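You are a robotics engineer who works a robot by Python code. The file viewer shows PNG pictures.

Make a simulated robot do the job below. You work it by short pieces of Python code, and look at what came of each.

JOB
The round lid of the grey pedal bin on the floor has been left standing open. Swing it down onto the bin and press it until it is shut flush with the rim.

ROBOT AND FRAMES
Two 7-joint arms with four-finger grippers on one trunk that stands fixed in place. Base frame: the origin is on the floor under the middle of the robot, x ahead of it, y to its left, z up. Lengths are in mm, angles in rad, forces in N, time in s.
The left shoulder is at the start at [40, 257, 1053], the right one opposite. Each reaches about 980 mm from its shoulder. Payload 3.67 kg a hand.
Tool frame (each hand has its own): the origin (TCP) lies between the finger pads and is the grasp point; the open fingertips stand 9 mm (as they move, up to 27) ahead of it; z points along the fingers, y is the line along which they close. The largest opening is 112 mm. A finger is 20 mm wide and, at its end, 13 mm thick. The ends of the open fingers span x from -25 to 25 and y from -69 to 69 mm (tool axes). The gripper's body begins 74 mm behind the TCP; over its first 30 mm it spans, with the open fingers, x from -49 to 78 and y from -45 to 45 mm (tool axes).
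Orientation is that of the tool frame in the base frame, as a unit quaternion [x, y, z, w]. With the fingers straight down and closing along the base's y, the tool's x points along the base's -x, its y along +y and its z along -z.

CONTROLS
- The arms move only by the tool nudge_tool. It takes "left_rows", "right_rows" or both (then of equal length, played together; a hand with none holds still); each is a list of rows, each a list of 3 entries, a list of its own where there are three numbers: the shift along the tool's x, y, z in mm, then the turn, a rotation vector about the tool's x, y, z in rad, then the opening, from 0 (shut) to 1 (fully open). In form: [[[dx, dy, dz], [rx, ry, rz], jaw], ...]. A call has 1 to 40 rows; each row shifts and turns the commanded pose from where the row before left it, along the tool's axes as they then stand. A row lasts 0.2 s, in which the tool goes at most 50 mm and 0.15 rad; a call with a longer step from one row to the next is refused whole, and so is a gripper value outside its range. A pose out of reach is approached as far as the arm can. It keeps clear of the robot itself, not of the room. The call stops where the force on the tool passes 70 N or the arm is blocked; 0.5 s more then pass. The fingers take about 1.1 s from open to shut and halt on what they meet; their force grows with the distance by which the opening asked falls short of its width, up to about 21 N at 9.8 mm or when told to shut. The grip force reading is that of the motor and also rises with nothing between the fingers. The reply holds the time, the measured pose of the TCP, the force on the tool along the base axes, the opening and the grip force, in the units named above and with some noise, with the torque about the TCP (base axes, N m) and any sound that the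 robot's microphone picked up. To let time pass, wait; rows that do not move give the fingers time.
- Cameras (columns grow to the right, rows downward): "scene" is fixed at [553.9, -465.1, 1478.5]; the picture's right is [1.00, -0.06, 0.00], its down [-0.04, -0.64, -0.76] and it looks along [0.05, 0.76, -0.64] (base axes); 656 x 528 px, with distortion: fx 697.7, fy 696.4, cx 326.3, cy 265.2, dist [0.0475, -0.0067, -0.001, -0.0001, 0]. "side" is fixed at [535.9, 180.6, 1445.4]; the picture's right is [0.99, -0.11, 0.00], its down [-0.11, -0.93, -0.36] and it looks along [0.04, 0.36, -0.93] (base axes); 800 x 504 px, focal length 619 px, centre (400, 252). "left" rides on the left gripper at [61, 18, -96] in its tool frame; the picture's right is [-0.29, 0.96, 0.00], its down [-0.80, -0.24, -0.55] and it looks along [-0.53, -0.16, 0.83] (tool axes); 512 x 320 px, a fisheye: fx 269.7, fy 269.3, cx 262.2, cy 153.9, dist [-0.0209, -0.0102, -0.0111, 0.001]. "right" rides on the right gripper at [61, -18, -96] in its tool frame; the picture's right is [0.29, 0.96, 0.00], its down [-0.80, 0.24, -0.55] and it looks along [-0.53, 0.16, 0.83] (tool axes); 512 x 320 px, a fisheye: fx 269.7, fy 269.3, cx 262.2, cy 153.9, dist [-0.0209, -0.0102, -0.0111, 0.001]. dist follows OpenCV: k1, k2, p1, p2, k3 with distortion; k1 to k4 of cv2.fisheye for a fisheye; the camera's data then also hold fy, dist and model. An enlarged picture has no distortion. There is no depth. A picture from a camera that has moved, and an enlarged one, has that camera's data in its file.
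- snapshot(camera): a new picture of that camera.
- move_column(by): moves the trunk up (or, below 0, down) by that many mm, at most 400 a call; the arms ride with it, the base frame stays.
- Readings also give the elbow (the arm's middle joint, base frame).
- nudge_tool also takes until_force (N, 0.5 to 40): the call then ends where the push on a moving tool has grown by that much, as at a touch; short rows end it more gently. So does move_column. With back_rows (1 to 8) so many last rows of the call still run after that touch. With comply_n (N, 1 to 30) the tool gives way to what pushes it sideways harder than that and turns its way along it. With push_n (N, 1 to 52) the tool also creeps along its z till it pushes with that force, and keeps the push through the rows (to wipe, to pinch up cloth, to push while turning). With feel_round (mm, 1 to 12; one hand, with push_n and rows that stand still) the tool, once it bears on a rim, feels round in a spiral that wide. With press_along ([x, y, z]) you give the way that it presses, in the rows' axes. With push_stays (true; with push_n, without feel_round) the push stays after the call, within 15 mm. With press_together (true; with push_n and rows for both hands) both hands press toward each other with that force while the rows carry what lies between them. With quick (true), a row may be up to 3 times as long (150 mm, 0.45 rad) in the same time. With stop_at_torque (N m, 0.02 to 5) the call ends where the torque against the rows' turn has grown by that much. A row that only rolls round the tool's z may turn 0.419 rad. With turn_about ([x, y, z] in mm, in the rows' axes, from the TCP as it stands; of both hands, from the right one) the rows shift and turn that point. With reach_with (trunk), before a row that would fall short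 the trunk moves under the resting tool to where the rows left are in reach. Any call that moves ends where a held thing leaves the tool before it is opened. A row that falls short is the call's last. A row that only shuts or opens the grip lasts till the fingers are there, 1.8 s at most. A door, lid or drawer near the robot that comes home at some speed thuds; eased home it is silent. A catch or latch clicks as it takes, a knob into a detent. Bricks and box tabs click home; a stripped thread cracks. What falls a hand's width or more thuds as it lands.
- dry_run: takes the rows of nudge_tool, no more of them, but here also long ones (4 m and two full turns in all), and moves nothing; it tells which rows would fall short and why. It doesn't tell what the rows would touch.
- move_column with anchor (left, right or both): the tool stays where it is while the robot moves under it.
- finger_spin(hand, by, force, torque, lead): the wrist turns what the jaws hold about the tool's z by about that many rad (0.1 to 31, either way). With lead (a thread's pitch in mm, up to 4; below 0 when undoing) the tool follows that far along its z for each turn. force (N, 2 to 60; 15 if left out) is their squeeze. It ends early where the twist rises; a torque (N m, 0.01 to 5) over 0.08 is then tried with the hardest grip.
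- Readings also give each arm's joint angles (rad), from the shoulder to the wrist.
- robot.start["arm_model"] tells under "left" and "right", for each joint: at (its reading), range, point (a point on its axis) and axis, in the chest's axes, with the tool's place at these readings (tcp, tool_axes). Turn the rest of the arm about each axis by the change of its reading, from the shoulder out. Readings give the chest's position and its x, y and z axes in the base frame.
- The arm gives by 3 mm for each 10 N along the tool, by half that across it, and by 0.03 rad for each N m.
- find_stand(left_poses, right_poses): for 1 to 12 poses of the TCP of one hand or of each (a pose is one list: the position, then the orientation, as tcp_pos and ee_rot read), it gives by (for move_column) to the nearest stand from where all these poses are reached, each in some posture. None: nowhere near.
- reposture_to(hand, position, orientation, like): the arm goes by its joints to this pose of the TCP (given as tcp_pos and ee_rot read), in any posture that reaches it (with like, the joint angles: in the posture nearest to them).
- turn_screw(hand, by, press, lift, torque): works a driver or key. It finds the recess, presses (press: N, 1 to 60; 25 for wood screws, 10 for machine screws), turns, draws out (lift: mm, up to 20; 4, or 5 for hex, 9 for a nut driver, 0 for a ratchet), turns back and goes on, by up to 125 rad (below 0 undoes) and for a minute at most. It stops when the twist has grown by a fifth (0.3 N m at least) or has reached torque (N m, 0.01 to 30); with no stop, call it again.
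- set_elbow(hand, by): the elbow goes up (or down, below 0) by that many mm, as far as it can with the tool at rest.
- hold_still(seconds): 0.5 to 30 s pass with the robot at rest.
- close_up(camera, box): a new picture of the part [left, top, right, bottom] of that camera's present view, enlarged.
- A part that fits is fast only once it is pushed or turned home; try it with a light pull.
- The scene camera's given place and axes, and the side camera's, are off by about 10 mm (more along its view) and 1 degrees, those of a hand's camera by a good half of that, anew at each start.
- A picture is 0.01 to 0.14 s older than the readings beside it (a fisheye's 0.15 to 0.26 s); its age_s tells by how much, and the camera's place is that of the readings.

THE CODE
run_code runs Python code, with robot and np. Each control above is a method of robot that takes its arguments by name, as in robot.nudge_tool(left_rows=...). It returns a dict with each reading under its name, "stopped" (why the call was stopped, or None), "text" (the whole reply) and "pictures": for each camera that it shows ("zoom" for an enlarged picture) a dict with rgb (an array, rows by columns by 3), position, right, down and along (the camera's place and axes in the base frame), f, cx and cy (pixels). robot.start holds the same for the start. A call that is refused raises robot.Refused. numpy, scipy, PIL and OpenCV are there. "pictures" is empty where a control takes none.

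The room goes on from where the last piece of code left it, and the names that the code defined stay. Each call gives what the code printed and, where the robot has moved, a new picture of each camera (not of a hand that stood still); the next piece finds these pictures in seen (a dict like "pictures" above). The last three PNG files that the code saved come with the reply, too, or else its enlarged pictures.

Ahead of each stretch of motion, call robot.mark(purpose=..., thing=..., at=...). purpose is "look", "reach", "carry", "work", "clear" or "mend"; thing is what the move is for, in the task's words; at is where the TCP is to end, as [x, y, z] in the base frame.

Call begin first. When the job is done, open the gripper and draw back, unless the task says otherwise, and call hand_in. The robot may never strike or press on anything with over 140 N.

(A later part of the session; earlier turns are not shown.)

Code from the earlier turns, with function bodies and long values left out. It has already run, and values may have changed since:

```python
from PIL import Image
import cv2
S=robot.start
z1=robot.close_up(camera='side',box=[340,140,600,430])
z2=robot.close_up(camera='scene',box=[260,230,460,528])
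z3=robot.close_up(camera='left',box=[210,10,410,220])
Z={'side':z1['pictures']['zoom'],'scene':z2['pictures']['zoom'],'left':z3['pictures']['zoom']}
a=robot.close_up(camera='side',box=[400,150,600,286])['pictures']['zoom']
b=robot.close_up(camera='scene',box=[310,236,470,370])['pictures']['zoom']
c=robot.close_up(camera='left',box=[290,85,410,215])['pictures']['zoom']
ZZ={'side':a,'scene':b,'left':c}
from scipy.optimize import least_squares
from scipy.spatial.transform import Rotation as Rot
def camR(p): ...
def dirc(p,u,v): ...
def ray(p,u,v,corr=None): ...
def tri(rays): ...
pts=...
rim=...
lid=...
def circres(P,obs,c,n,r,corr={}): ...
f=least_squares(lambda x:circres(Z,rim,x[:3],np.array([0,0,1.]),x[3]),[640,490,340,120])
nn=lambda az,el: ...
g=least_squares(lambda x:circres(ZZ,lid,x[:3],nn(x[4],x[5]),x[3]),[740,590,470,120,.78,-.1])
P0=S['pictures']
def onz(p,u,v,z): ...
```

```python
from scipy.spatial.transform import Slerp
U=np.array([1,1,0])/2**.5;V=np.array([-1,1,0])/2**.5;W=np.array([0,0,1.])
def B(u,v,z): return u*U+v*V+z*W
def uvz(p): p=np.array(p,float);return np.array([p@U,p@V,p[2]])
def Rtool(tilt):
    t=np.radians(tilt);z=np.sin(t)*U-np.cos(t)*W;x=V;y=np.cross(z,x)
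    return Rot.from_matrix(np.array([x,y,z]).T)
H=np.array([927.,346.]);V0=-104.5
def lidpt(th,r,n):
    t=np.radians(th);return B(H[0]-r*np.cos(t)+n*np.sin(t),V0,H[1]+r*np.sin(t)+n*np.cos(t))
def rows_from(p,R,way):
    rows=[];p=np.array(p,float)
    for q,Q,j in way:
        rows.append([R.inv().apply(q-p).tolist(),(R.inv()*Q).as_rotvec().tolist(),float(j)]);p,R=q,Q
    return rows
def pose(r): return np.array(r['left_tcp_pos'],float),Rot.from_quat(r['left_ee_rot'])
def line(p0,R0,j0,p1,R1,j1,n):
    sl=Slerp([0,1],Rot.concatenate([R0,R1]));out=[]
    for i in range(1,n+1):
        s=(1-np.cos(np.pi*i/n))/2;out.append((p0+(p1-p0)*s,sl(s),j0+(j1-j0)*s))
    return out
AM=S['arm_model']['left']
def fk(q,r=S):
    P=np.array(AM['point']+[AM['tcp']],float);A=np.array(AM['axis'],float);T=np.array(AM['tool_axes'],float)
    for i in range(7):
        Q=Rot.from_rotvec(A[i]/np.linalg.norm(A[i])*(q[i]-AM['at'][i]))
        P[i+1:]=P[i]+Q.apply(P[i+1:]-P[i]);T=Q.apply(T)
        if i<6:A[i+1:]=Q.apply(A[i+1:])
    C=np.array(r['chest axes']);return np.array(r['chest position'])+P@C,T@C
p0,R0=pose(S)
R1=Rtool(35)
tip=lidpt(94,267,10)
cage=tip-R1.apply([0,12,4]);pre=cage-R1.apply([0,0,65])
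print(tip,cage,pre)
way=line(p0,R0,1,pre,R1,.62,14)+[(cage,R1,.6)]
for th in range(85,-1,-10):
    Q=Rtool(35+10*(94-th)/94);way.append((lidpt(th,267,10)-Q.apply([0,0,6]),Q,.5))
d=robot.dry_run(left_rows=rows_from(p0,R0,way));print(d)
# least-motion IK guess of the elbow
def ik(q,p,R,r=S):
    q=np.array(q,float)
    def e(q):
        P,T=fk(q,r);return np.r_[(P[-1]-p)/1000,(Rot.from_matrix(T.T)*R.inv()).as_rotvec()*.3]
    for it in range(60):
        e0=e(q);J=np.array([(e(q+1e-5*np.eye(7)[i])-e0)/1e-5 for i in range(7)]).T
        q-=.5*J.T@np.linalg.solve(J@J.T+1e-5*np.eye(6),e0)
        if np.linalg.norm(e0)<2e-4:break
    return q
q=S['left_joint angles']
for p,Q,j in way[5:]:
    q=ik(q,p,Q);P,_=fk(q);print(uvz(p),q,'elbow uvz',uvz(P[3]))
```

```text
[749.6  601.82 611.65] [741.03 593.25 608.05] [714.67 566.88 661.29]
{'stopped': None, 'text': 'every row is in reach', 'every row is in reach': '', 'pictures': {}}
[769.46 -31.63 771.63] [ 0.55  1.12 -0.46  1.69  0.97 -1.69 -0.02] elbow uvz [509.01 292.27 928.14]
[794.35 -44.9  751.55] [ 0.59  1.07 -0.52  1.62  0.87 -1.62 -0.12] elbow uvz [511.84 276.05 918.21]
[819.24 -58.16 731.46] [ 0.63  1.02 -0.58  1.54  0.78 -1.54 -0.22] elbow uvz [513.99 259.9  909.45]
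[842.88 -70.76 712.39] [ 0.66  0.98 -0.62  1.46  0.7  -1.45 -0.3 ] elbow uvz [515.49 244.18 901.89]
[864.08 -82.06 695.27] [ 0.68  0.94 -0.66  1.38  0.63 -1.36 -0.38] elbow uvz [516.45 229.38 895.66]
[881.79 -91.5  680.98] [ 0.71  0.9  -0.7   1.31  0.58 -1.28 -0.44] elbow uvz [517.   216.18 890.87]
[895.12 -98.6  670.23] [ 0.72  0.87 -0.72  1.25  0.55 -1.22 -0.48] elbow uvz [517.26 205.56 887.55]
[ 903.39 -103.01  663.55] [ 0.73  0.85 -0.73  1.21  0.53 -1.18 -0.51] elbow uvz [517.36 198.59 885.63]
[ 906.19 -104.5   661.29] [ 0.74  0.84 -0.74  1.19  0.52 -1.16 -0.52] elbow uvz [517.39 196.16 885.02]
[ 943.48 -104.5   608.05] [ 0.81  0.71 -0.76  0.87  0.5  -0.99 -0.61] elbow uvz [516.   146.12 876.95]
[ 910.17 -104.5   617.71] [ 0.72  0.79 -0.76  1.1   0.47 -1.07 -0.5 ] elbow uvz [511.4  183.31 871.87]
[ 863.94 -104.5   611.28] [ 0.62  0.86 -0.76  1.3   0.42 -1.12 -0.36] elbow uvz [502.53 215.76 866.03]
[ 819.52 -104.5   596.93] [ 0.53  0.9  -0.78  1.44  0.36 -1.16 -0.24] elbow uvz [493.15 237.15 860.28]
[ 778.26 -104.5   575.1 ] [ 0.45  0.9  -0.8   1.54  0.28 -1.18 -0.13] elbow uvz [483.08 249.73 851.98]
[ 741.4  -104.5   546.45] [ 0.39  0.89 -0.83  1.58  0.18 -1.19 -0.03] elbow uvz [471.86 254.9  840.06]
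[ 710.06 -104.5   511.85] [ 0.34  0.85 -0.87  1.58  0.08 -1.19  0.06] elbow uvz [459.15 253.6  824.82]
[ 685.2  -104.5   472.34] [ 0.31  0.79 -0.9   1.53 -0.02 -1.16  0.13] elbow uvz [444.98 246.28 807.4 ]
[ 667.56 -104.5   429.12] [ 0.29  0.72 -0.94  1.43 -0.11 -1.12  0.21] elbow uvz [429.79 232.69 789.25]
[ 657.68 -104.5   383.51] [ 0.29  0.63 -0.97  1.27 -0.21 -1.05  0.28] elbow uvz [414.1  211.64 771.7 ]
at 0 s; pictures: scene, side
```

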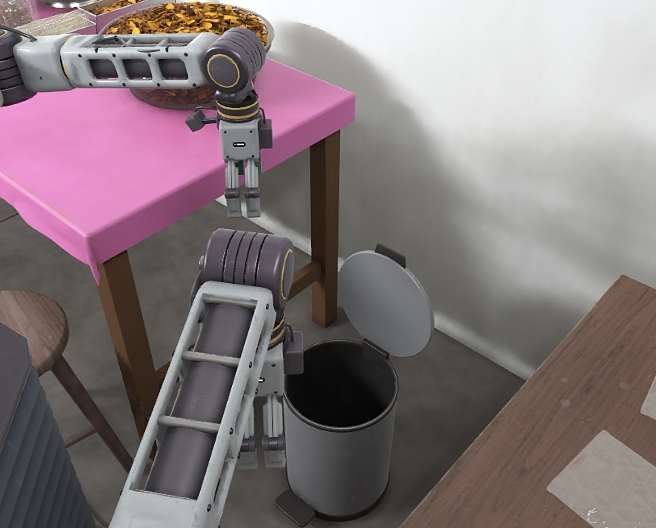

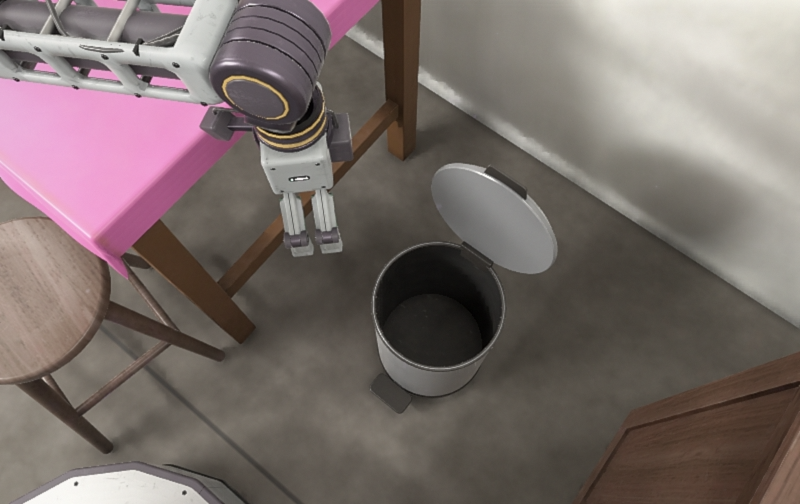

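```python
R1=Rtool(31)
cage=tip-R1.apply([0,11,4]);pre=cage-R1.apply([0,0,60])
way=line(p0,R0,1,pre,R1,.6,14)
print(robot.dry_run(left_rows=rows_from(p0,R0,way+[(cage,R1,.6)]))['text'])
robot.mark(purpose='reach',thing='lid of the pedal bin',at=pre.tolist())
r=robot.nudge_tool(left_rows=rows_from(p0,R0,way));print(r['text']);print(pre,R1.as_quat())
```

```text
every row is in reach
t: 4.0
left_tcp_pos: [717.2, 570.3, 663.3]
left_ee_rot: [0.367, 0.891, 0.245, 0.103]
left_wrist_force: [0.4, 0.3, -0.4]
left_moment: [-0.01, 0.03, 0.0]
left_finger_gap: 67.4
left_gripper_force: 0.0
left_joint angles: [0.778, 0.833, -0.726, 1.147, 0.595, -1.206, -0.588]
left_elbow: [236.3, 501.0, 894.6]
right_tcp_pos: [505.5, 40.6, 836.4]
right_ee_rot: [0.0, 1.0, 0.0, -0.001]
right_wrist_force: [0.3, -0.1, -0.5]
right_moment: [0.04, -0.01, 0.01]
right_finger_gap: 112.0
right_gripper_force: 0.0
right_joint angles: [1.361, 0.316, -1.332, 1.691, -1.754, 1.763, -1.808]
right_elbow: [377.1, -336.3, 989.2]
left joints allow a turn about the tool's z of: [2.618, -4.538]
trunk travel left (down, up): [-173.0, 341.0]
chest position: [4.8, 1.8, 1052.6]
chest axes: [[1.0, 0.0, -0.0049], [0.0, 1.0, -0.0019], [0.0049, 0.0019, 1.0]]
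[719.63 571.84 660.85] [0.37 0.89 0.25 0.1 ]
at 4 s; pictures: scene, left, side
```

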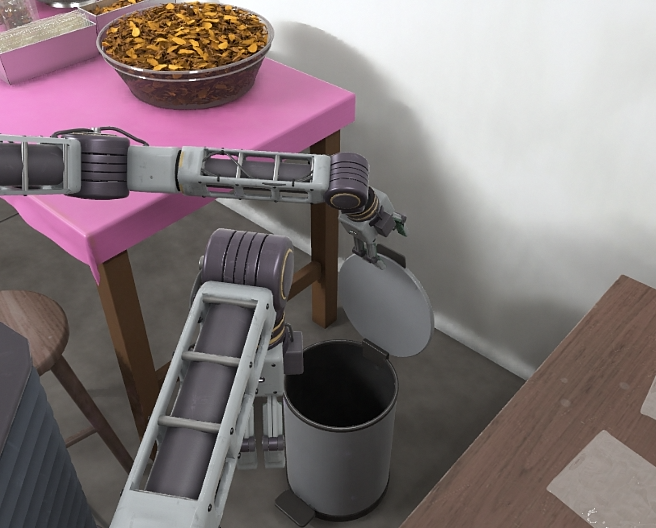

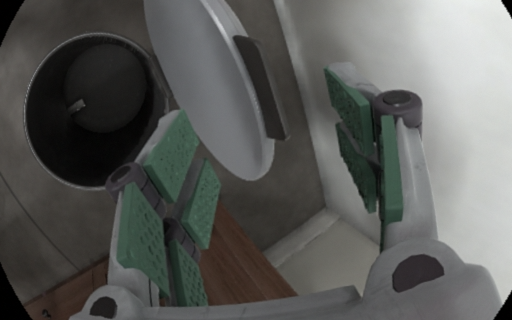

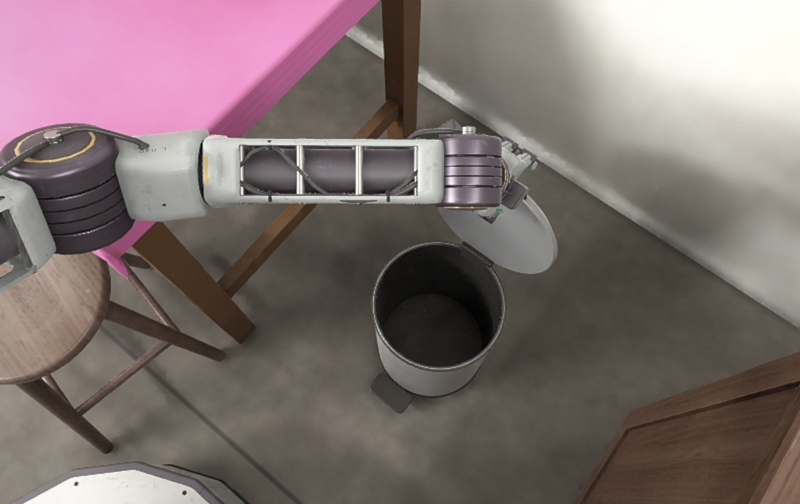

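```python
cmd=(pre.copy(),R1)
rA=r
A1=robot.close_up(camera='left',box=[190,15,360,190])['pictures']['zoom']
A2=robot.close_up(camera='left',box=[15,20,195,200])['pictures']['zoom']
A3=robot.close_up(camera='scene',box=[325,190,445,290])['pictures']['zoom']
for n,p in (('a1',A1),('a2',A2),('a3',A3)):
    print({a:(b if a!='rgb' else b.shape) for a,b in p.items()})
    im=Image.fromarray(p['rgb']); im.resize((im.width*2,im.height*2),Image.LANCZOS).save(n+'.png')
```

```text
{'position': array([650.1, 589.4, 755.4]), 'right': array([0.78, 0.38, 0.49]), 'down': array([ 0.22, -0.91,  0.35]), 'along': array([ 0.58, -0.17, -0.8 ]), 'f': 684.9, 'cx': 214.8, 'cy': 414.7, 'age_s': 0.225, 'rgb': (512, 512, 3)}
{'position': array([650.1, 589.4, 755.4]), 'right': array([0.78, 0.38, 0.49]), 'down': array([ 0.22, -0.91,  0.35]), 'along': array([ 0.58, -0.17, -0.8 ]), 'f': 339.7, 'cx': 599.3, 'cy': 373.1, 'age_s': 0.225, 'rgb': (512, 512, 3)}
{'position': array([ 553.9, -465.1, 1478.5]), 'right': array([ 1.  , -0.06,  0.  ]), 'down': array([-0.04, -0.64, -0.76]), 'along': array([ 0.05,  0.76, -0.64]), 'f': 3673.4, 'cx': 19.3, 'cy': 396.3, 'age_s': 0.068, 'rgb': (527, 656, 3)}
at 4 s; pictures: a1.png, a2.png, a3.png
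```

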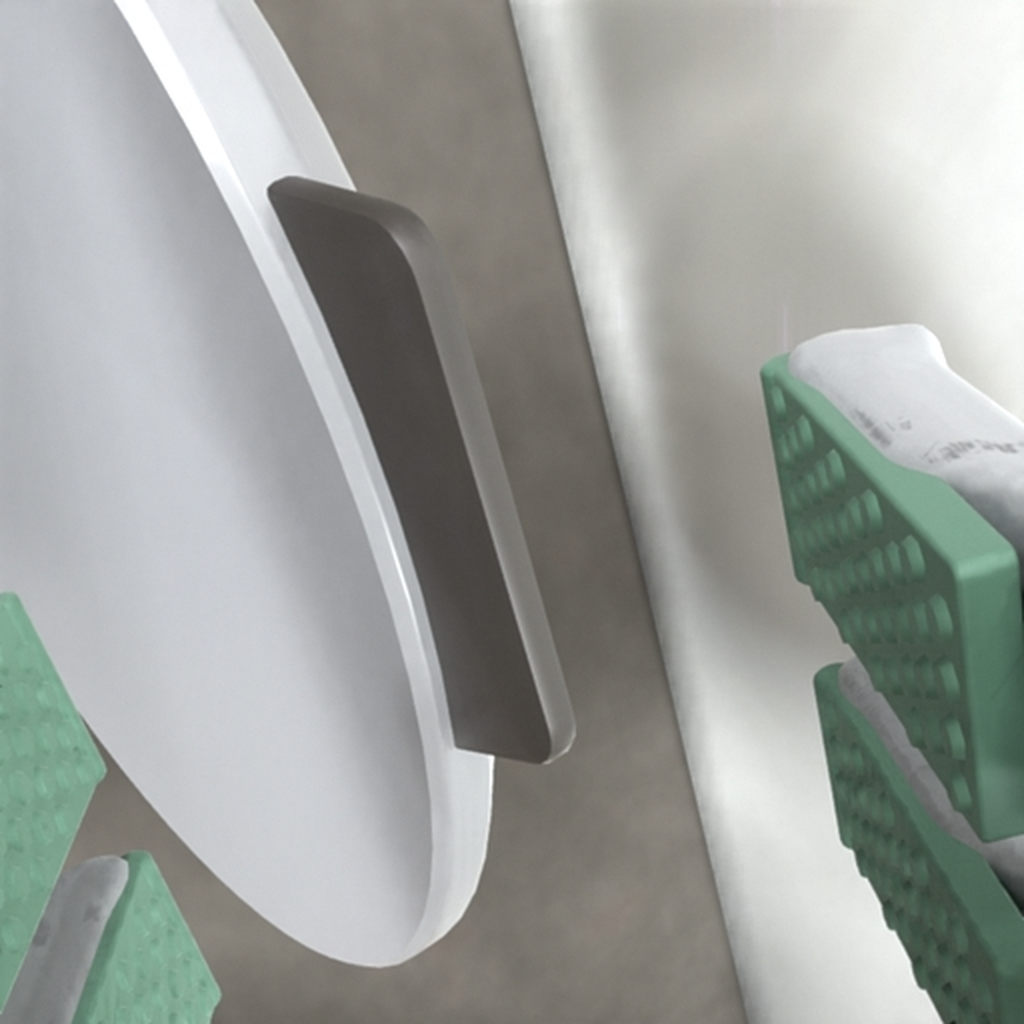

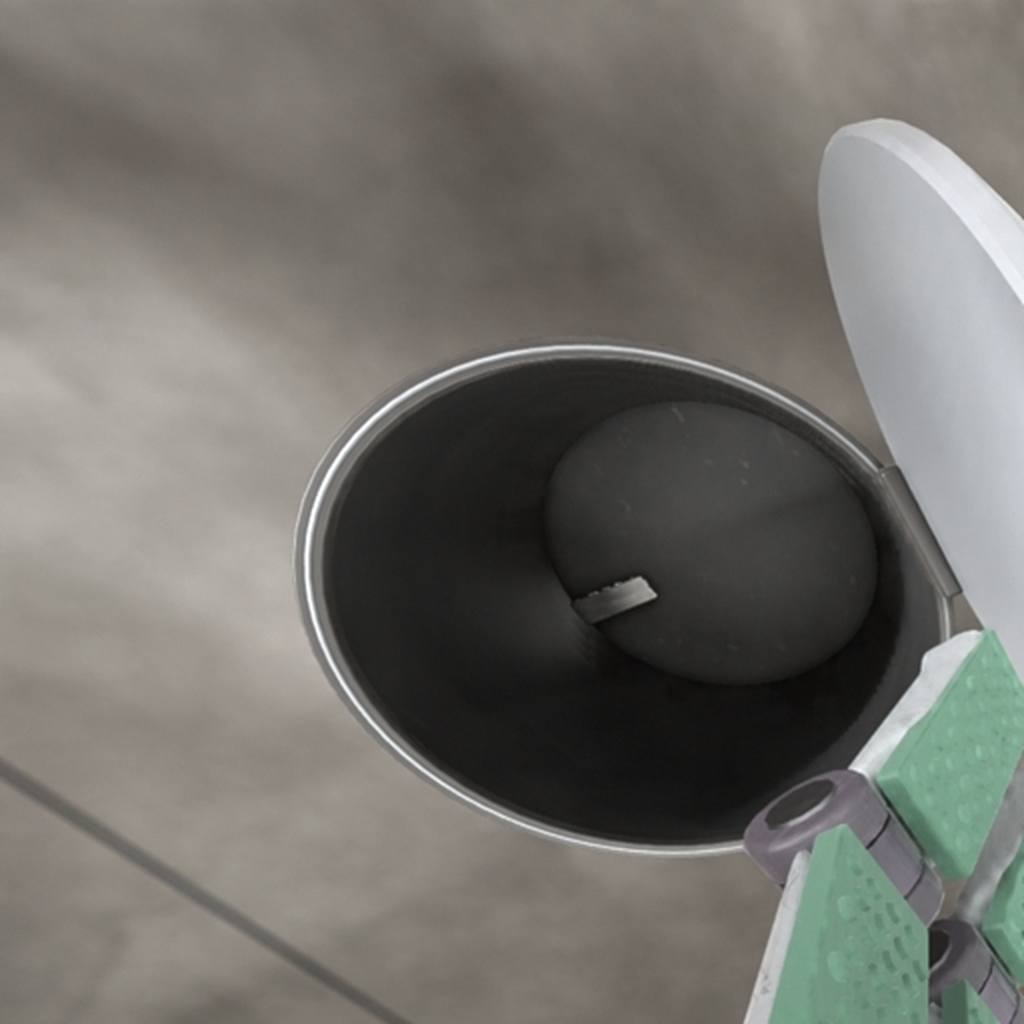

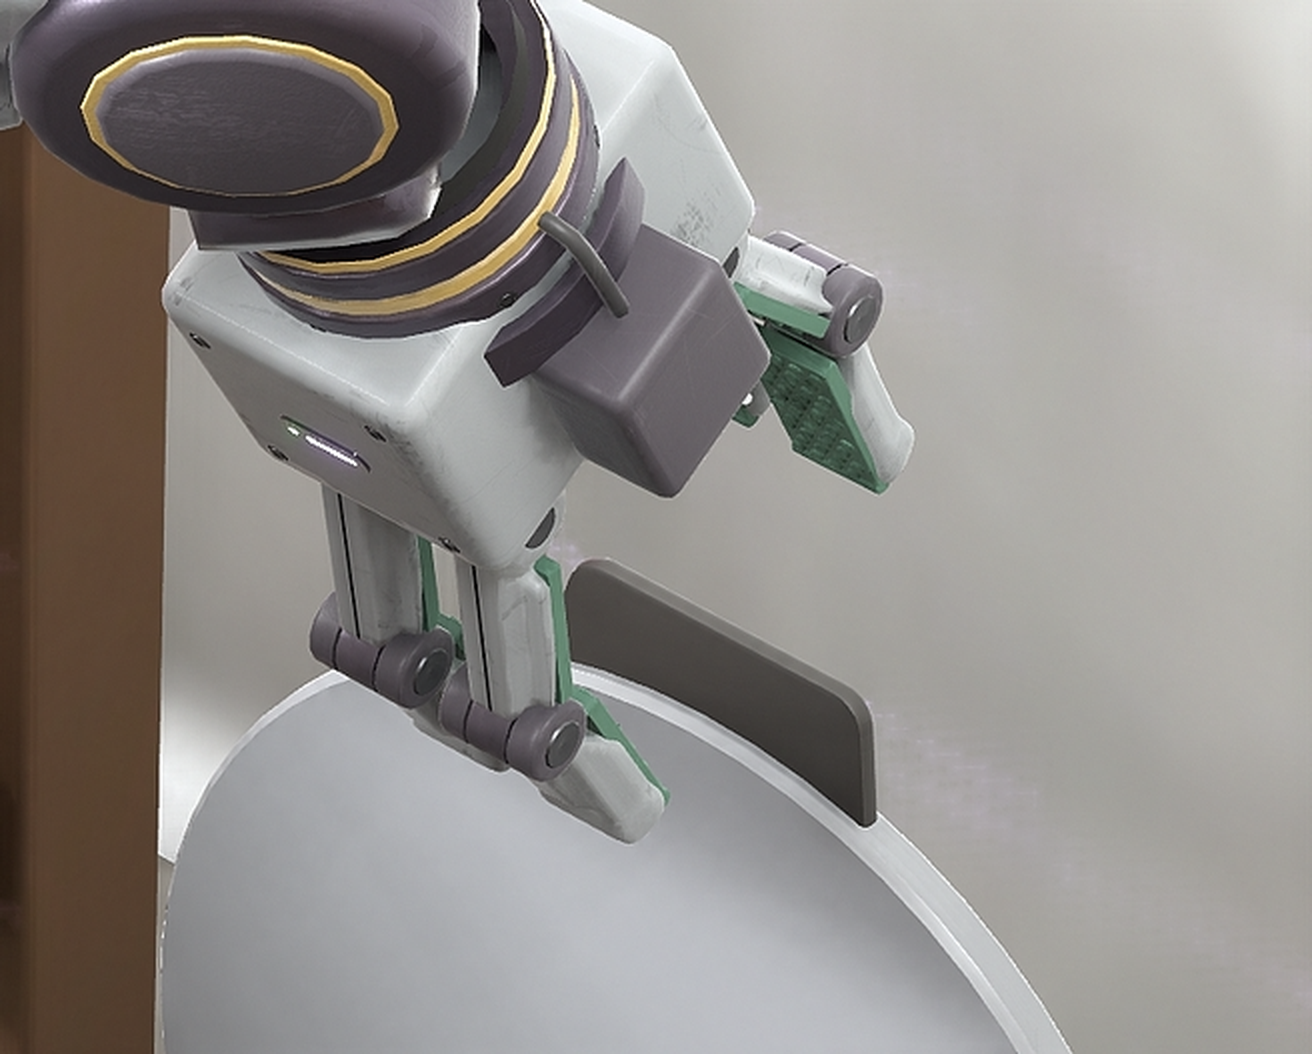

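```python
pA,RA=pose(rA)
def angres(p,cam,u,v,X,corr,sig=1.5):
    o,d=ray(p,u/2-.25,v/2-.25,corr[cam]);w=X-o;D=np.linalg.norm(w)
    return np.cross(d,w)/np.hypot(D*sig/2/p['f'],0.5)
obs=[]
for n,dd in pts.items():
    for k,(u,v) in dd.items():obs.append((n,ZZ[k],k,u,v))
obs+=[('tabL',A1,'left',268,188),('tabR',A1,'left',456,748),('topL',A1,'left',408,222),('topR',A1,'left',560,755),('hL',A2,'left',896,465),('hR',A2,'left',961,592),('leg',Z['left'],'left',918,146)]
names=list(pts)
fing=[(A1,'left',1,25,761,370),(A1,'left',1,5,797,578),(A1,'left',1,-5,814,678),(A1,'left',1,-25,843,845),(A1,'left',-1,25,17,594),(A1,'left',-1,5,106,770),(A1,'left',-1,-5,148,852),(A1,'left',-1,-25,221,997),(A3,'scene',1,-25,880,492),(A3,'scene',1,-5,793,447),(A3,'scene',-1,-25,671,796)]
fing0=[(Z['left'],'left',56,25,778,342),(Z['left'],'left',56,5,783,529),(Z['left'],'left',56,-5,787,614),(Z['left'],'left',56,-25,791,757),(Z['side'],'side',-68,15,219,403),(Z['side'],'side',-68,-15,321,391)]
rimobs=[(Z[k],k,l) for k,l in rim.items()]+[(A2,'left',[(307,560),(345,455),(450,375),(590,347),(740,381),(850,448),(345,690),(450,790),(600,845),(700,852)])]
lidobs=[(ZZ[k],k,l) for k,l in lid.items()]+[(A1,'left',[(115,3),(215,185),(320,410),(400,640),(431,850),(380,966),(250,905),(130,780)]),(A2,'left',[(819,200),(850,370),(855,137),(950,215)])]
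def cres(ob,c,n,rad,corr):
    out=[]
    for p,k,l in ob:
        for u,v in l:
            o,d=ray(p,u/2-.25,v/2-.25,corr[k]);X=o+d*((c-o)@n)/(d@n);e=X-c;L=np.linalg.norm(e);e/=L
            t=np.cross(n,e);m=np.cross(d,t);m/=np.linalg.norm(m)
            out.append((L-rad)*abs(m@e)/0.8)
    return np.array(out)
def F(x):
    corr={'side':x[0:6],'scene':x[6:12],'left':x[12:18]}
    o=[x[0:3]/[7,7,14],x[3:6]/.012,x[6:9]/[7,7,14],x[9:12]/.012,x[12:15]/4,x[15:18]/.007]
    X={n:x[30+3*i:33+3*i] for i,n in enumerate(names)}
    for n,p,k,u,v in obs:o.append(angres(p,k,u,v,X[n],corr,3)/(2 if n[:3]=='top' else 1))
    o.append([X['leg'][2]/2])
    for p,k,s,xx,u,v in fing:o.append(angres(p,k,u,v,pA+RA.apply([xx,s*33.7,x[28]]),corr,3))
    for p,k,y,xx,u,v in fing0:o.append(angres(p,k,u,v,p0+R0.apply([xx,y,x[29]]),corr,4)/1.5)
    o.append([(x[29]-8.5)/1])
    o.append(cres(rimobs,x[18:21],W,x[21],corr));o.append(cres(lidobs,x[22:25],nn(x[26],x[27]),x[25],corr))
    return np.concatenate(o)
x0=np.r_[np.zeros(18),f.x,g.x,22,9,np.concatenate([tri([ray(ZZ[k],u/2,v/2) for k,(u,v) in pts[n].items()])[0] for n in names])]
ba=least_squares(F,x0,x_scale='jac',loss='soft_l1');x=ba.x
corr={'side':x[0:6],'scene':x[6:12],'left':x[12:18]}
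print(np.std(ba.fun));[print(k,c[:3],np.degrees(c[3:])) for k,c in corr.items()]
print('rim',uvz(x[18:21]),x[21]);print('lid',uvz(x[22:25]),x[25],np.degrees(x[26:28]));print('tip z',x[28:30])
for i,n in enumerate(names):print(n,uvz(x[30+3*i:33+3*i]),'tool',RA.inv().apply(x[30+3*i:33+3*i]-pA))
print('table corner',uvz(tri([ray(P0['scene'],91,236,corr['scene']),ray(P0['side'],95,241,corr['side'])])[0]))
```

```text
0.6216609143837695
side [-1.83 -1.61 12.77] [ 0.09 -0.28  0.37]
scene [-2.75 -9.05 -3.07] [-0.29 -0.28 -0.05]
left [-2.03 -2.86  3.5 ] [0.2  0.01 0.38]
rim [798.21 -99.11 349.08] 118.2940018435365
lid [929.81 -99.1  474.34] 121.94437417751199 [45.08 -4.21]
tip z [22.92  8.62]
tabL [943.6  -60.89 591.42] tool [43.15 -8.15 78.66]
tabR [ 943.58 -137.58  591.17] tool [-33.54  -8.63  78.99]
topL [948.09 -66.32 613.72] tool [37.62  7.12 61.83]
topR [ 947.33 -131.66  615.54] tool [-27.72   7.1   59.98]
hL [920.27 -65.28 360.5 ] tool [  39.69 -146.57  264.99]
hR [ 920.26 -132.5   361.37] tool [ -27.53 -146.43  264.34]
leg [1144.    253.85    1.16] tool [ 359.5  -137.25  687.67]
table corner [501.1  215.94 748.5 ]
at 4 s; pictures: none, as the robot has not moved
```

```python
H=np.array([921.7,351.]);V0=-99.2
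def cagepose(th,tilt,yt,zt):
    Q=Rtool(tilt);return lidpt(th,266.7,6.5)-Q.apply([0,yt,zt]),Q
def show(r):
    print(r['stopped'],'| t',r['t'],'uvz',uvz(r['left_tcp_pos']),'F',uvz(r['left_wrist_force']),'M',r['left_moment'],'gap',r['left_finger_gap'],r['left_gripper_force'],'elbow',uvz(r['left_elbow']),[l for l in r['text'].split('\n') if 'sound' in l.lower() or 'hear' in l.lower()])
J=0.43
c1,Q1=cagepose(94.2,31,13,3)
robot.mark(purpose='reach',thing='lid of the pedal bin',at=c1.tolist())
r=robot.nudge_tool(left_rows=rows_from(*cmd,line(*cmd,.6,c1,Q1,J,5)));show(r);print(uvz(c1));cmd=(c1,Q1)
if r['stopped'] is None and np.linalg.norm(r['left_wrist_force'])<3:
    way=[(*cagepose(94.2-14.2*s,31,13+8*s,3+s),J) for s in np.linspace(0,1,11)[1:]]
    robot.mark(purpose='work',thing='lid of the pedal bin',at=way[-1][0].tolist())
    r=robot.nudge_tool(left_rows=rows_from(*cmd,way),until_force=8);show(r);cmd=way[-1][:2];print(uvz(cmd[0]))
print(r['text'])
```

```text
None | t 5.8 uvz [933.24 -98.15 615.8 ] F [ 0.07 -0.21  1.2 ] M [-0.01, 0.0, 0.04] gap 47.2 0.2 elbow [516.9  161.08 881.8 ] []
[935.03 -99.2  612.38]
None | t 9.2 uvz [858.71 -99.98 609.9 ] F [-0.78  1.06 -0.2 ] M [-0.02, 0.02, 0.01] gap 47.2 0.1 elbow [506.29 221.18 873.  ] []
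[861.73 -99.2  607.39]
t: 9.2
left_tcp_pos: [677.9, 536.5, 609.9]
left_ee_rot: [0.368, 0.891, 0.247, 0.101]
left_wrist_force: [-1.3, 0.2, -0.2]
left_moment: [-0.02, 0.02, 0.01]
left_finger_gap: 47.2
left_gripper_force: 0.1
left_joint angles: [0.642, 0.88, -0.761, 1.297, 0.555, -1.175, -0.431]
left_elbow: [201.6, 514.4, 873.0]
right_tcp_pos: [505.5, 40.5, 836.2]
right_ee_rot: [0.0, 1.0, 0.0, -0.001]
right_wrist_force: [-0.7, 0.1, 0.0]
right_moment: [0.0, -0.02, 0.02]
right_finger_gap: 112.0
right_gripper_force: 0.1
right_joint angles: [1.363, 0.314, -1.33, 1.691, -1.752, 1.765, -1.808]
right_elbow: [375.8, -334.5, 985.9]
left joints allow a turn about the tool's z of: [2.793, -4.538]
trunk travel left (down, up): [-173.0, 341.0]
chest position: [4.2, 1.7, 1051.6]
chest axes: [[1.0, 0.0, -0.0048], [0.0, 1.0, -0.0018], [0.0048, 0.0018, 1.0]]
at 9 s; pictures: scene, left, side
```

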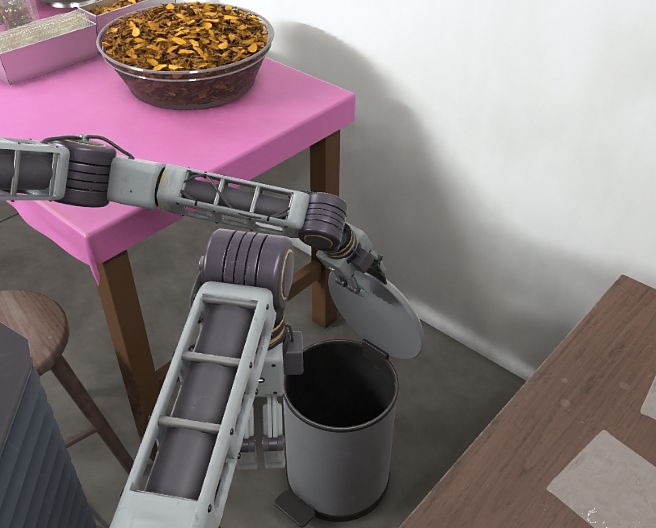

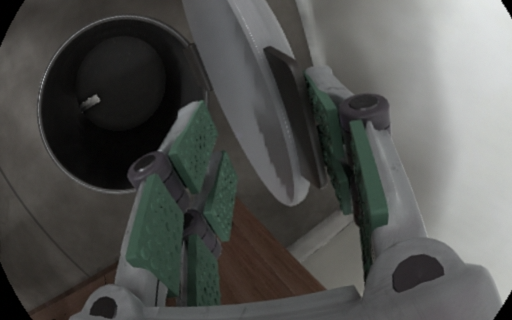

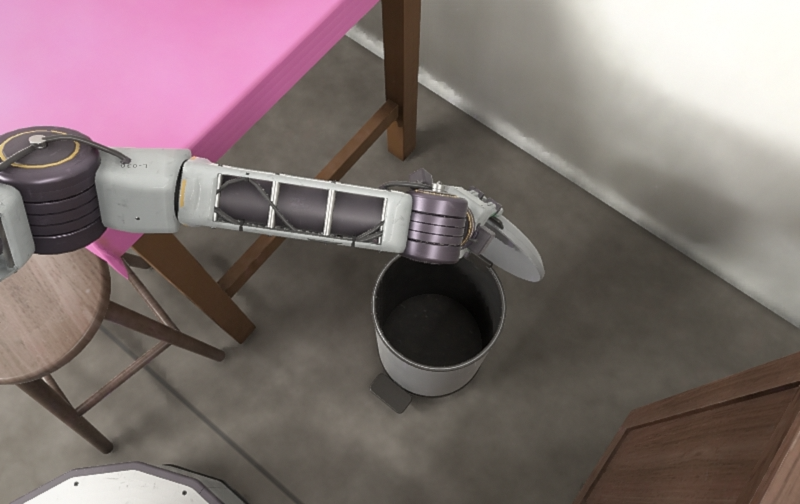

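```python
def tabledist(P):
    best=1e9
    for a,b in ((P[1],P[3]),(P[3],P[5])):
        for s in np.linspace(0,1,40):
            q=uvz(a+(b-a)*s);best=min(best,np.linalg.norm([max(501-q[0],0),max(212-q[1],0),max(q[2]-750,0)]))
    return best
q0=np.array(r['left_joint angles']);P,T=fk(q0,r);pp=P[-1];RR=Rot.from_matrix(T.T);ez=P[3][2]
for by in (0,40,60,80):
    def e(q):
        P,T=fk(q,r);return np.r_[P[-1]-pp,(Rot.from_matrix(T.T)*RR.inv()).as_rotvec()*300,P[3][2]-ez-by]
    q=least_squares(e,q0).x;out=[]
    for th in range(80,-1,-5):
        q=ik(q,*cagepose(th,31+12*(80-th)/80,21-40*(80-th)/80,5),r);out.append(tabledist(fk(q,r)[0]))
    print(by,np.round(out),q)
```

```text
0 [118. 113. 108. 103.  98.  91.  84.  76.  68.  61.  56.  54.  54.  58.  64.  72.  81.] [ 0.31  0.64 -0.99  1.23 -0.16 -1.01  0.27]
40 [150. 146. 141. 136. 130. 124. 116. 109. 100.  91.  83.  75.  67.  62.  60.  61.  66.] [ 0.49  0.7  -1.3   1.23 -0.03 -1.02  0.43]
60 [165. 161. 156. 151. 146. 139. 132. 124. 116. 108.  99.  91.  84.  77.  73.  71.  73.] [ 0.59  0.71 -1.47  1.23  0.03 -1.02  0.51]
80 [180. 176. 171. 166. 160. 154. 147. 139. 132. 124. 116. 109. 102.  96.  91.  88.  87.] [ 0.7   0.72 -1.64  1.23  0.1  -1.02  0.6 ]
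at 9 s; pictures: none, as the robot has not moved
```

```python
def arcpose(th):
    s=(80-th)/80
    return cagepose(th,31+12*s,21-np.interp(th,[0,35,80],[36,24,0]),4+3*s)
N=12
way=[(*arcpose(80-45*(1-np.cos(np.pi*i/N))/2),J) for i in range(1,N+1)]
robot.mark(purpose='work',thing='lid of the pedal bin',at=way[-1][0].tolist())
r=robot.set_elbow(hand='left',by=105);show(r)
q=np.array(r['left_joint angles']);out=[]
for th in range(80,-1,-5):
    q=ik(q,*arcpose(th),r);out.append(tabledist(fk(q,r)[0]))
print(np.round(out),q)
rows=rows_from(*cmd,way)
d=robot.dry_run(left_rows=rows);print(d['text'])
if r['stopped'] is None and min(out)>85 and 'every row' in d['text']:
    r=robot.nudge_tool(left_rows=rows);show(r);cmd=way[-1][:2];print(uvz(cmd[0]),tabledist(fk(r['left_joint angles'],r)[0]))
print(r['text'])
```

```text
None | t 11.5 uvz [ 859.06 -100.2   609.9 ] F [-0.07 -0.35 -0.4 ] M [-0.03, 0.0, 0.01] gap 47.2 0.1 elbow [547.87 211.85 968.5 ] []
[194. 190. 185. 180. 174. 168. 161. 154. 147. 140. 133. 125. 119. 113. 109. 106. 104.] [ 0.79  0.7  -1.8   1.24  0.15 -1.02  0.68]
every row is in reach
None | t 14.1 uvz [703.92 -99.77 519.4 ] F [-0.35  0.21 -1.2 ] M [0.03, -0.02, -0.04] gap 47.2 0.4 elbow [534.36 222.95 933.7 ] []
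[705.85 -99.2  515.63] 141.25889025201192
t: 14.1
left_tcp_pos: [568.3, 427.2, 519.4]
left_ee_rot: [0.364, 0.875, 0.295, 0.125]
left_wrist_force: [-0.4, -0.1, -1.2]
left_moment: [0.03, -0.02, -0.04]
left_finger_gap: 47.2
left_gripper_force: 0.4
left_joint angles: [1.009, 1.009, -1.737, 1.639, 0.415, -1.101, 0.394]
left_elbow: [220.2, 535.5, 933.7]
right_tcp_pos: [505.6, 40.6, 836.3]
right_ee_rot: [0.0, 1.0, 0.0, -0.001]
right_wrist_force: [-0.7, 0.1, 0.0]
right_moment: [-0.01, 0.01, 0.0]
right_finger_gap: 112.0
right_gripper_force: 0.0
right_joint angles: [1.361, 0.314, -1.332, 1.689, -1.754, 1.763, -1.808]
right_elbow: [378.3, -336.3, 989.7]
left joints allow a turn about the tool's z of: [3.665, -3.84]
trunk travel left (down, up): [-173.0, 341.0]
chest position: [4.2, 2.2, 1052.4]
chest axes: [[1.0, 0.0, -0.0047], [0.0, 1.0, -0.0016], [0.0047, 0.0016, 1.0]]
at 14 s; pictures: scene, left, side
```

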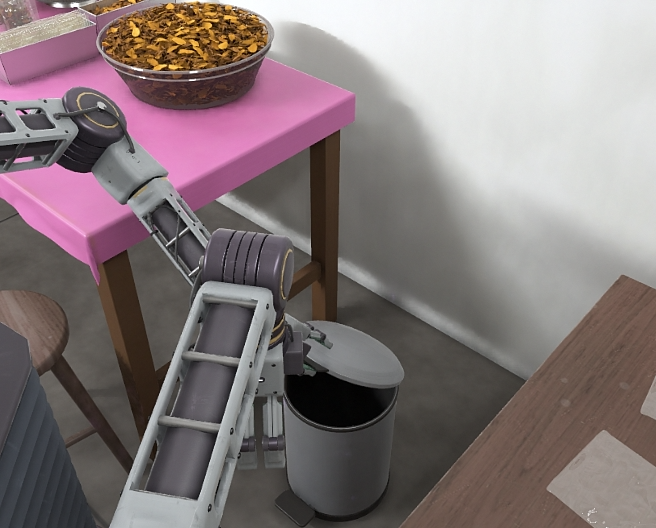

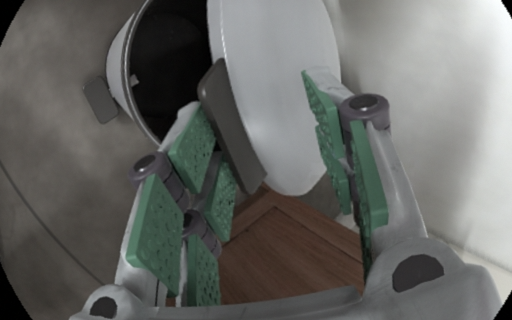

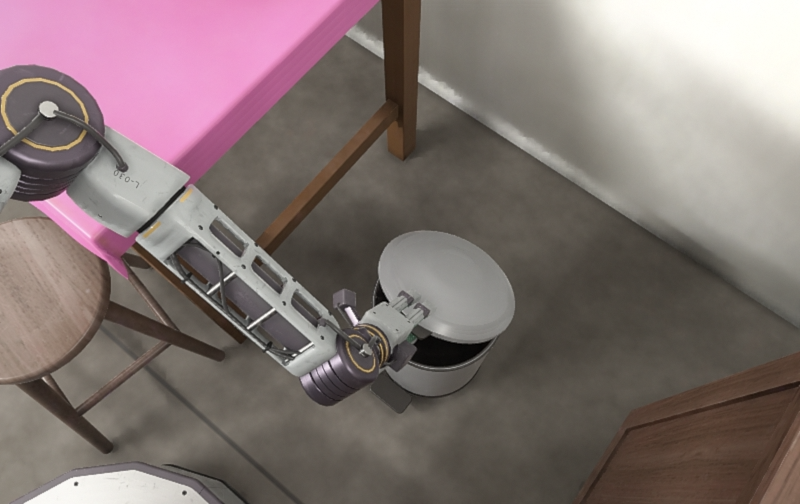

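```python
rB=r
B1=robot.close_up(camera='left',box=[160,40,380,240])['pictures']['zoom']
B2=robot.close_up(camera='scene',box=[280,305,410,410])['pictures']['zoom']
B3=robot.close_up(camera='side',box=[340,220,540,380])['pictures']['zoom']
def proj(p,X,c):
    R=camR(p);o=np.array(p['position'])+R@c[:3];R=R@Rot.from_rotvec(c[3:]).as_matrix()
    w=R.T@(X-o);return np.array([p['f']*w[0]/w[2]+p['cx'],p['f']*w[1]/w[2]+p['cy']])
from PIL import ImageDraw
def overlay(p,cam,th,name,r=None):
    im=Image.fromarray(p['rgb']); im=im.resize((im.width*2,im.height*2),Image.LANCZOS);D=ImageDraw.Draw(im)
    def dot(X,col):
        u,v=proj(p,X,corr[cam])*2+.5;D.ellipse([u-2.5,v-2.5,u+2.5,v+2.5],fill=col)
    for a in np.linspace(0,2*np.pi,48,endpoint=False):
        dot(lidpt(th,123.5+122*np.cos(a),-1)+V*122*np.sin(a),'red')
        dot(B(798.2+118.3*np.cos(a),V0+118.3*np.sin(a),349),'cyan')
    for s in np.linspace(-30,30,5):dot(lidpt(th,266.7,6.5)+V*s,'yellow')
    im.save(name)
overlay(B1,'left',32,'b1.png');overlay(B2,'scene',32,'b2.png');overlay(B3,'side',32,'b3.png')
pB,RB=pose(rB)
for th in (31,32,33):print(th,RB.inv().apply(lidpt(th,266.7,6.5)-pB))
```

```text
31 [  0.64 -21.4   15.7 ]
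32 [  0.64 -17.02  14.13]
33 [  0.63 -12.61  12.63]
at 14 s; pictures: b1.png, b2.png, b3.png
```

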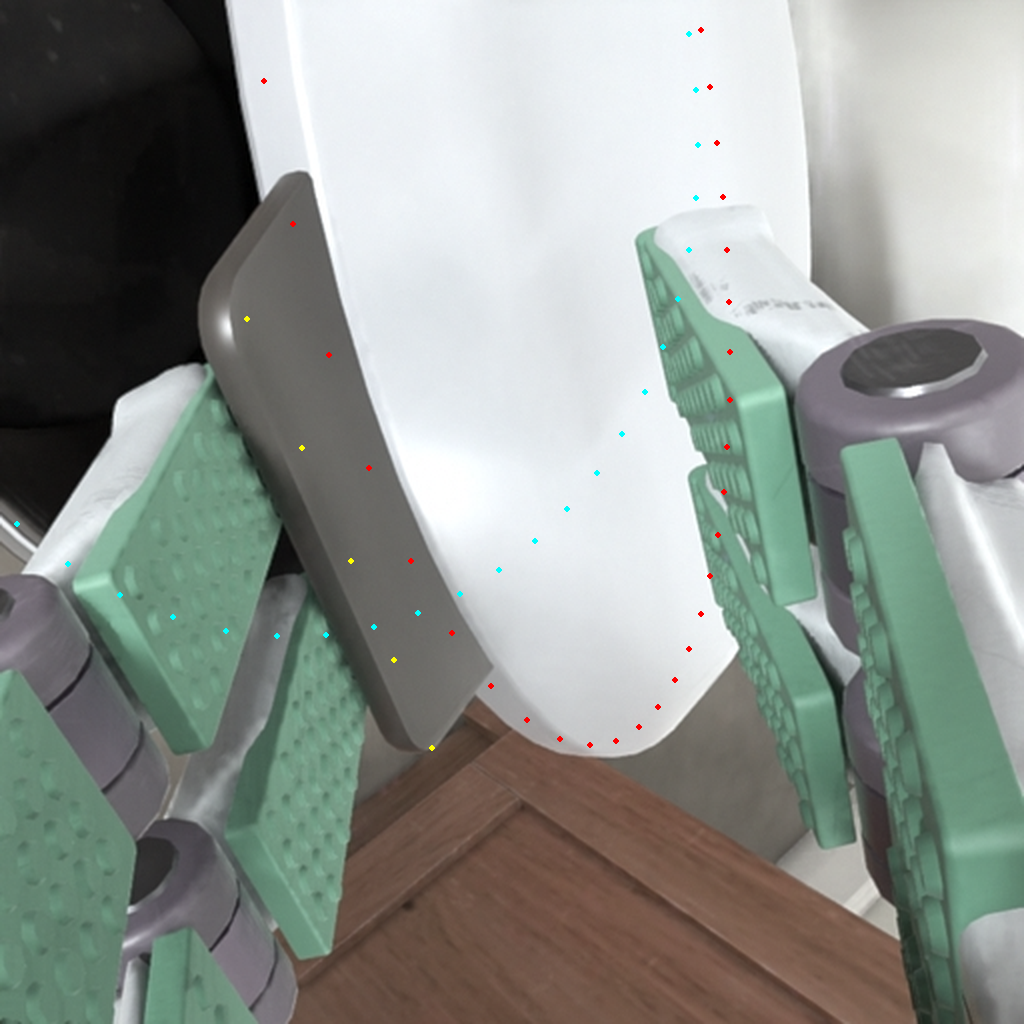

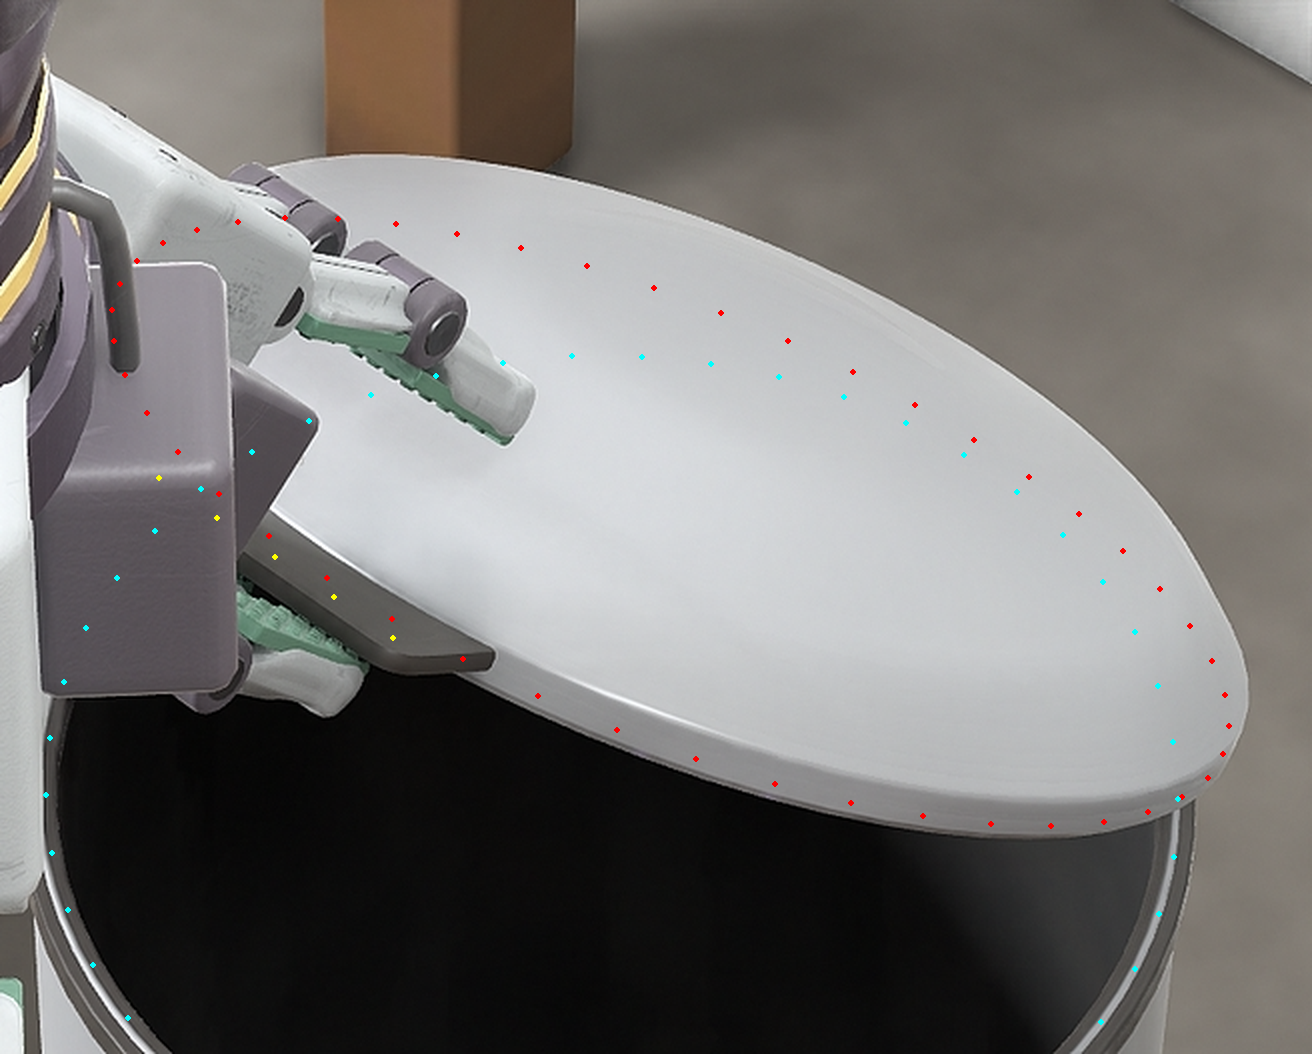

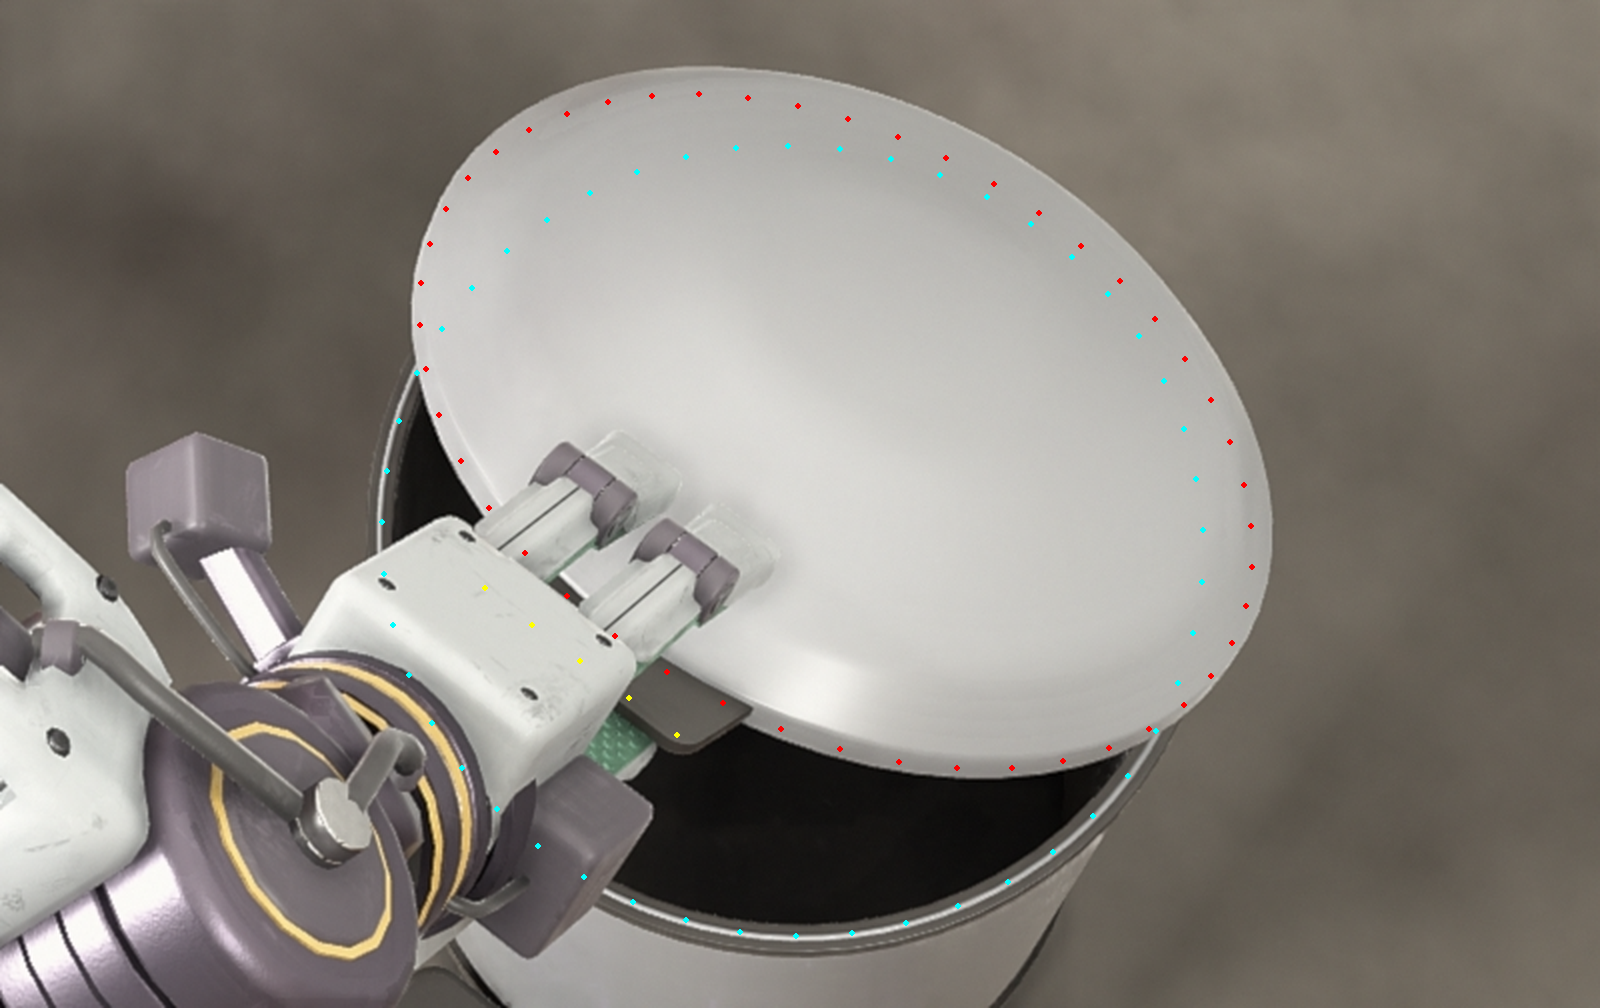

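```python
LT=np.array([0,-23.6,25.]);UT=np.array([0,23.6,25.])
def polar(X):
    q=uvz(X);du,dz=H[0]-q[0],q[2]-H[1];return np.hypot(du,dz),np.degrees(np.arctan2(dz,du))
r0,a0=polar(pB+RB.apply(LT));zt=RB.apply([0,0,1]);t0=np.degrees(np.arctan2(zt@U,-zt[2]));print(r0,a0,t0)
N=10;way=[]
for i in range(1,N+1):
    s=(1-np.cos(np.pi*i/N))/2;Q=Rtool(t0+(49-t0)*s)
    way.append((lidpt(a0+(2-a0)*s,r0+(255.5-r0)*min(1,2*s),0)-Q.apply(LT),Q,J))
pe,Qe=way[-1][:2]
down=[(pe-W*3*i,Qe,J) for i in range(1,15)]
print(robot.dry_run(left_rows=rows_from(pB,RB,way+down))['text'])
q=np.array(r['left_joint angles']);out=[]
for p,Q,j in way+down[::4]:
    q=ik(q,p,Q,r);out.append(tabledist(fk(q,r)[0]))
print(np.round(out))
assert min(out)>85
robot.mark(purpose='work',thing='lid of the pedal bin',at=(pe-W*26).tolist())
r=robot.nudge_tool(left_rows=rows_from(pB,RB,way));show(r)
p,R=pose(r);rr,aa=polar(p+R.apply(LT));td=tabledist(fk(r['left_joint angles'],r)[0]);print(rr,aa,td)
if r['stopped'] is None and 252<rr<260 and td>85:
    r=robot.nudge_tool(left_rows=rows_from(pe,Qe,down),until_force=12);show(r)
    p,R=pose(r);print('lower',uvz(p+R.apply(LT)),'upper',uvz(p+R.apply(UT)))
print(r['text'])
```

```text
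258.87126678152055 31.227478145222822 37.35686077688187
every row is in reach
[140. 136. 130. 124. 117. 111. 107. 105. 104. 104. 104. 104. 105. 107.]
None | t 16.5 uvz [661.99 -98.99 394.8 ] F [-1.56  0.   -1.  ] M [0.0, 0.04, -0.06] gap 47.6 1.0 elbow [494.69 161.5  846.7 ] []
256.45154021944586 2.1435985531755013 103.24054390607522
stopped in row 11 (left hand): the force on the tool changed by as much as was asked; the commanded pose now lies on the row's line, as far along as the tool got | t 19.1 uvz [664.89 -98.08 371.9 ] F [0.07 0.07 2.5 ] M [0.05, -0.1, -0.01] gap 47.6 1.6 elbow [485.71 147.29 835.8 ] []
lower [668.85 -98.03 337.75] upper [699.21 -97.82 373.89]
t: 19.1
left_tcp_pos: [539.5, 400.8, 371.9]
left_ee_rot: [0.344, 0.839, 0.391, 0.16]
left_wrist_force: [0.0, 0.1, 2.5]
left_moment: [0.05, -0.1, -0.01]
left_finger_gap: 47.6
left_gripper_force: 1.6
left_joint angles: [0.766, 0.66, -1.829, 1.203, 0.035, -1.11, 0.785]
left_elbow: [239.3, 447.6, 835.8]
right_tcp_pos: [505.5, 40.4, 836.3]
right_ee_rot: [0.0, 1.0, 0.0, -0.001]
right_wrist_force: [-0.3, 0.6, 0.4]
right_moment: [0.01, 0.01, -0.01]
right_finger_gap: 112.0
right_gripper_force: 0.0
right_joint angles: [1.361, 0.312, -1.333, 1.688, -1.754, 1.763, -1.808]
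right_elbow: [379.3, -335.6, 992.7]
left joints allow a turn about the tool's z of: [4.014, -3.316]
trunk travel left (down, up): [-174.0, 340.0]
chest position: [4.2, 0.6, 1052.8]
chest axes: [[1.0, -0.0001, -0.0043], [0.0001, 1.0, -0.001], [0.0043, 0.001, 1.0]]
stopped in row 11 (left hand): the force on the tool changed by as much as was asked; the commanded pose now lies on the row's line, as far along as the tool got
at 19 s; pictures: scene, left, side
```

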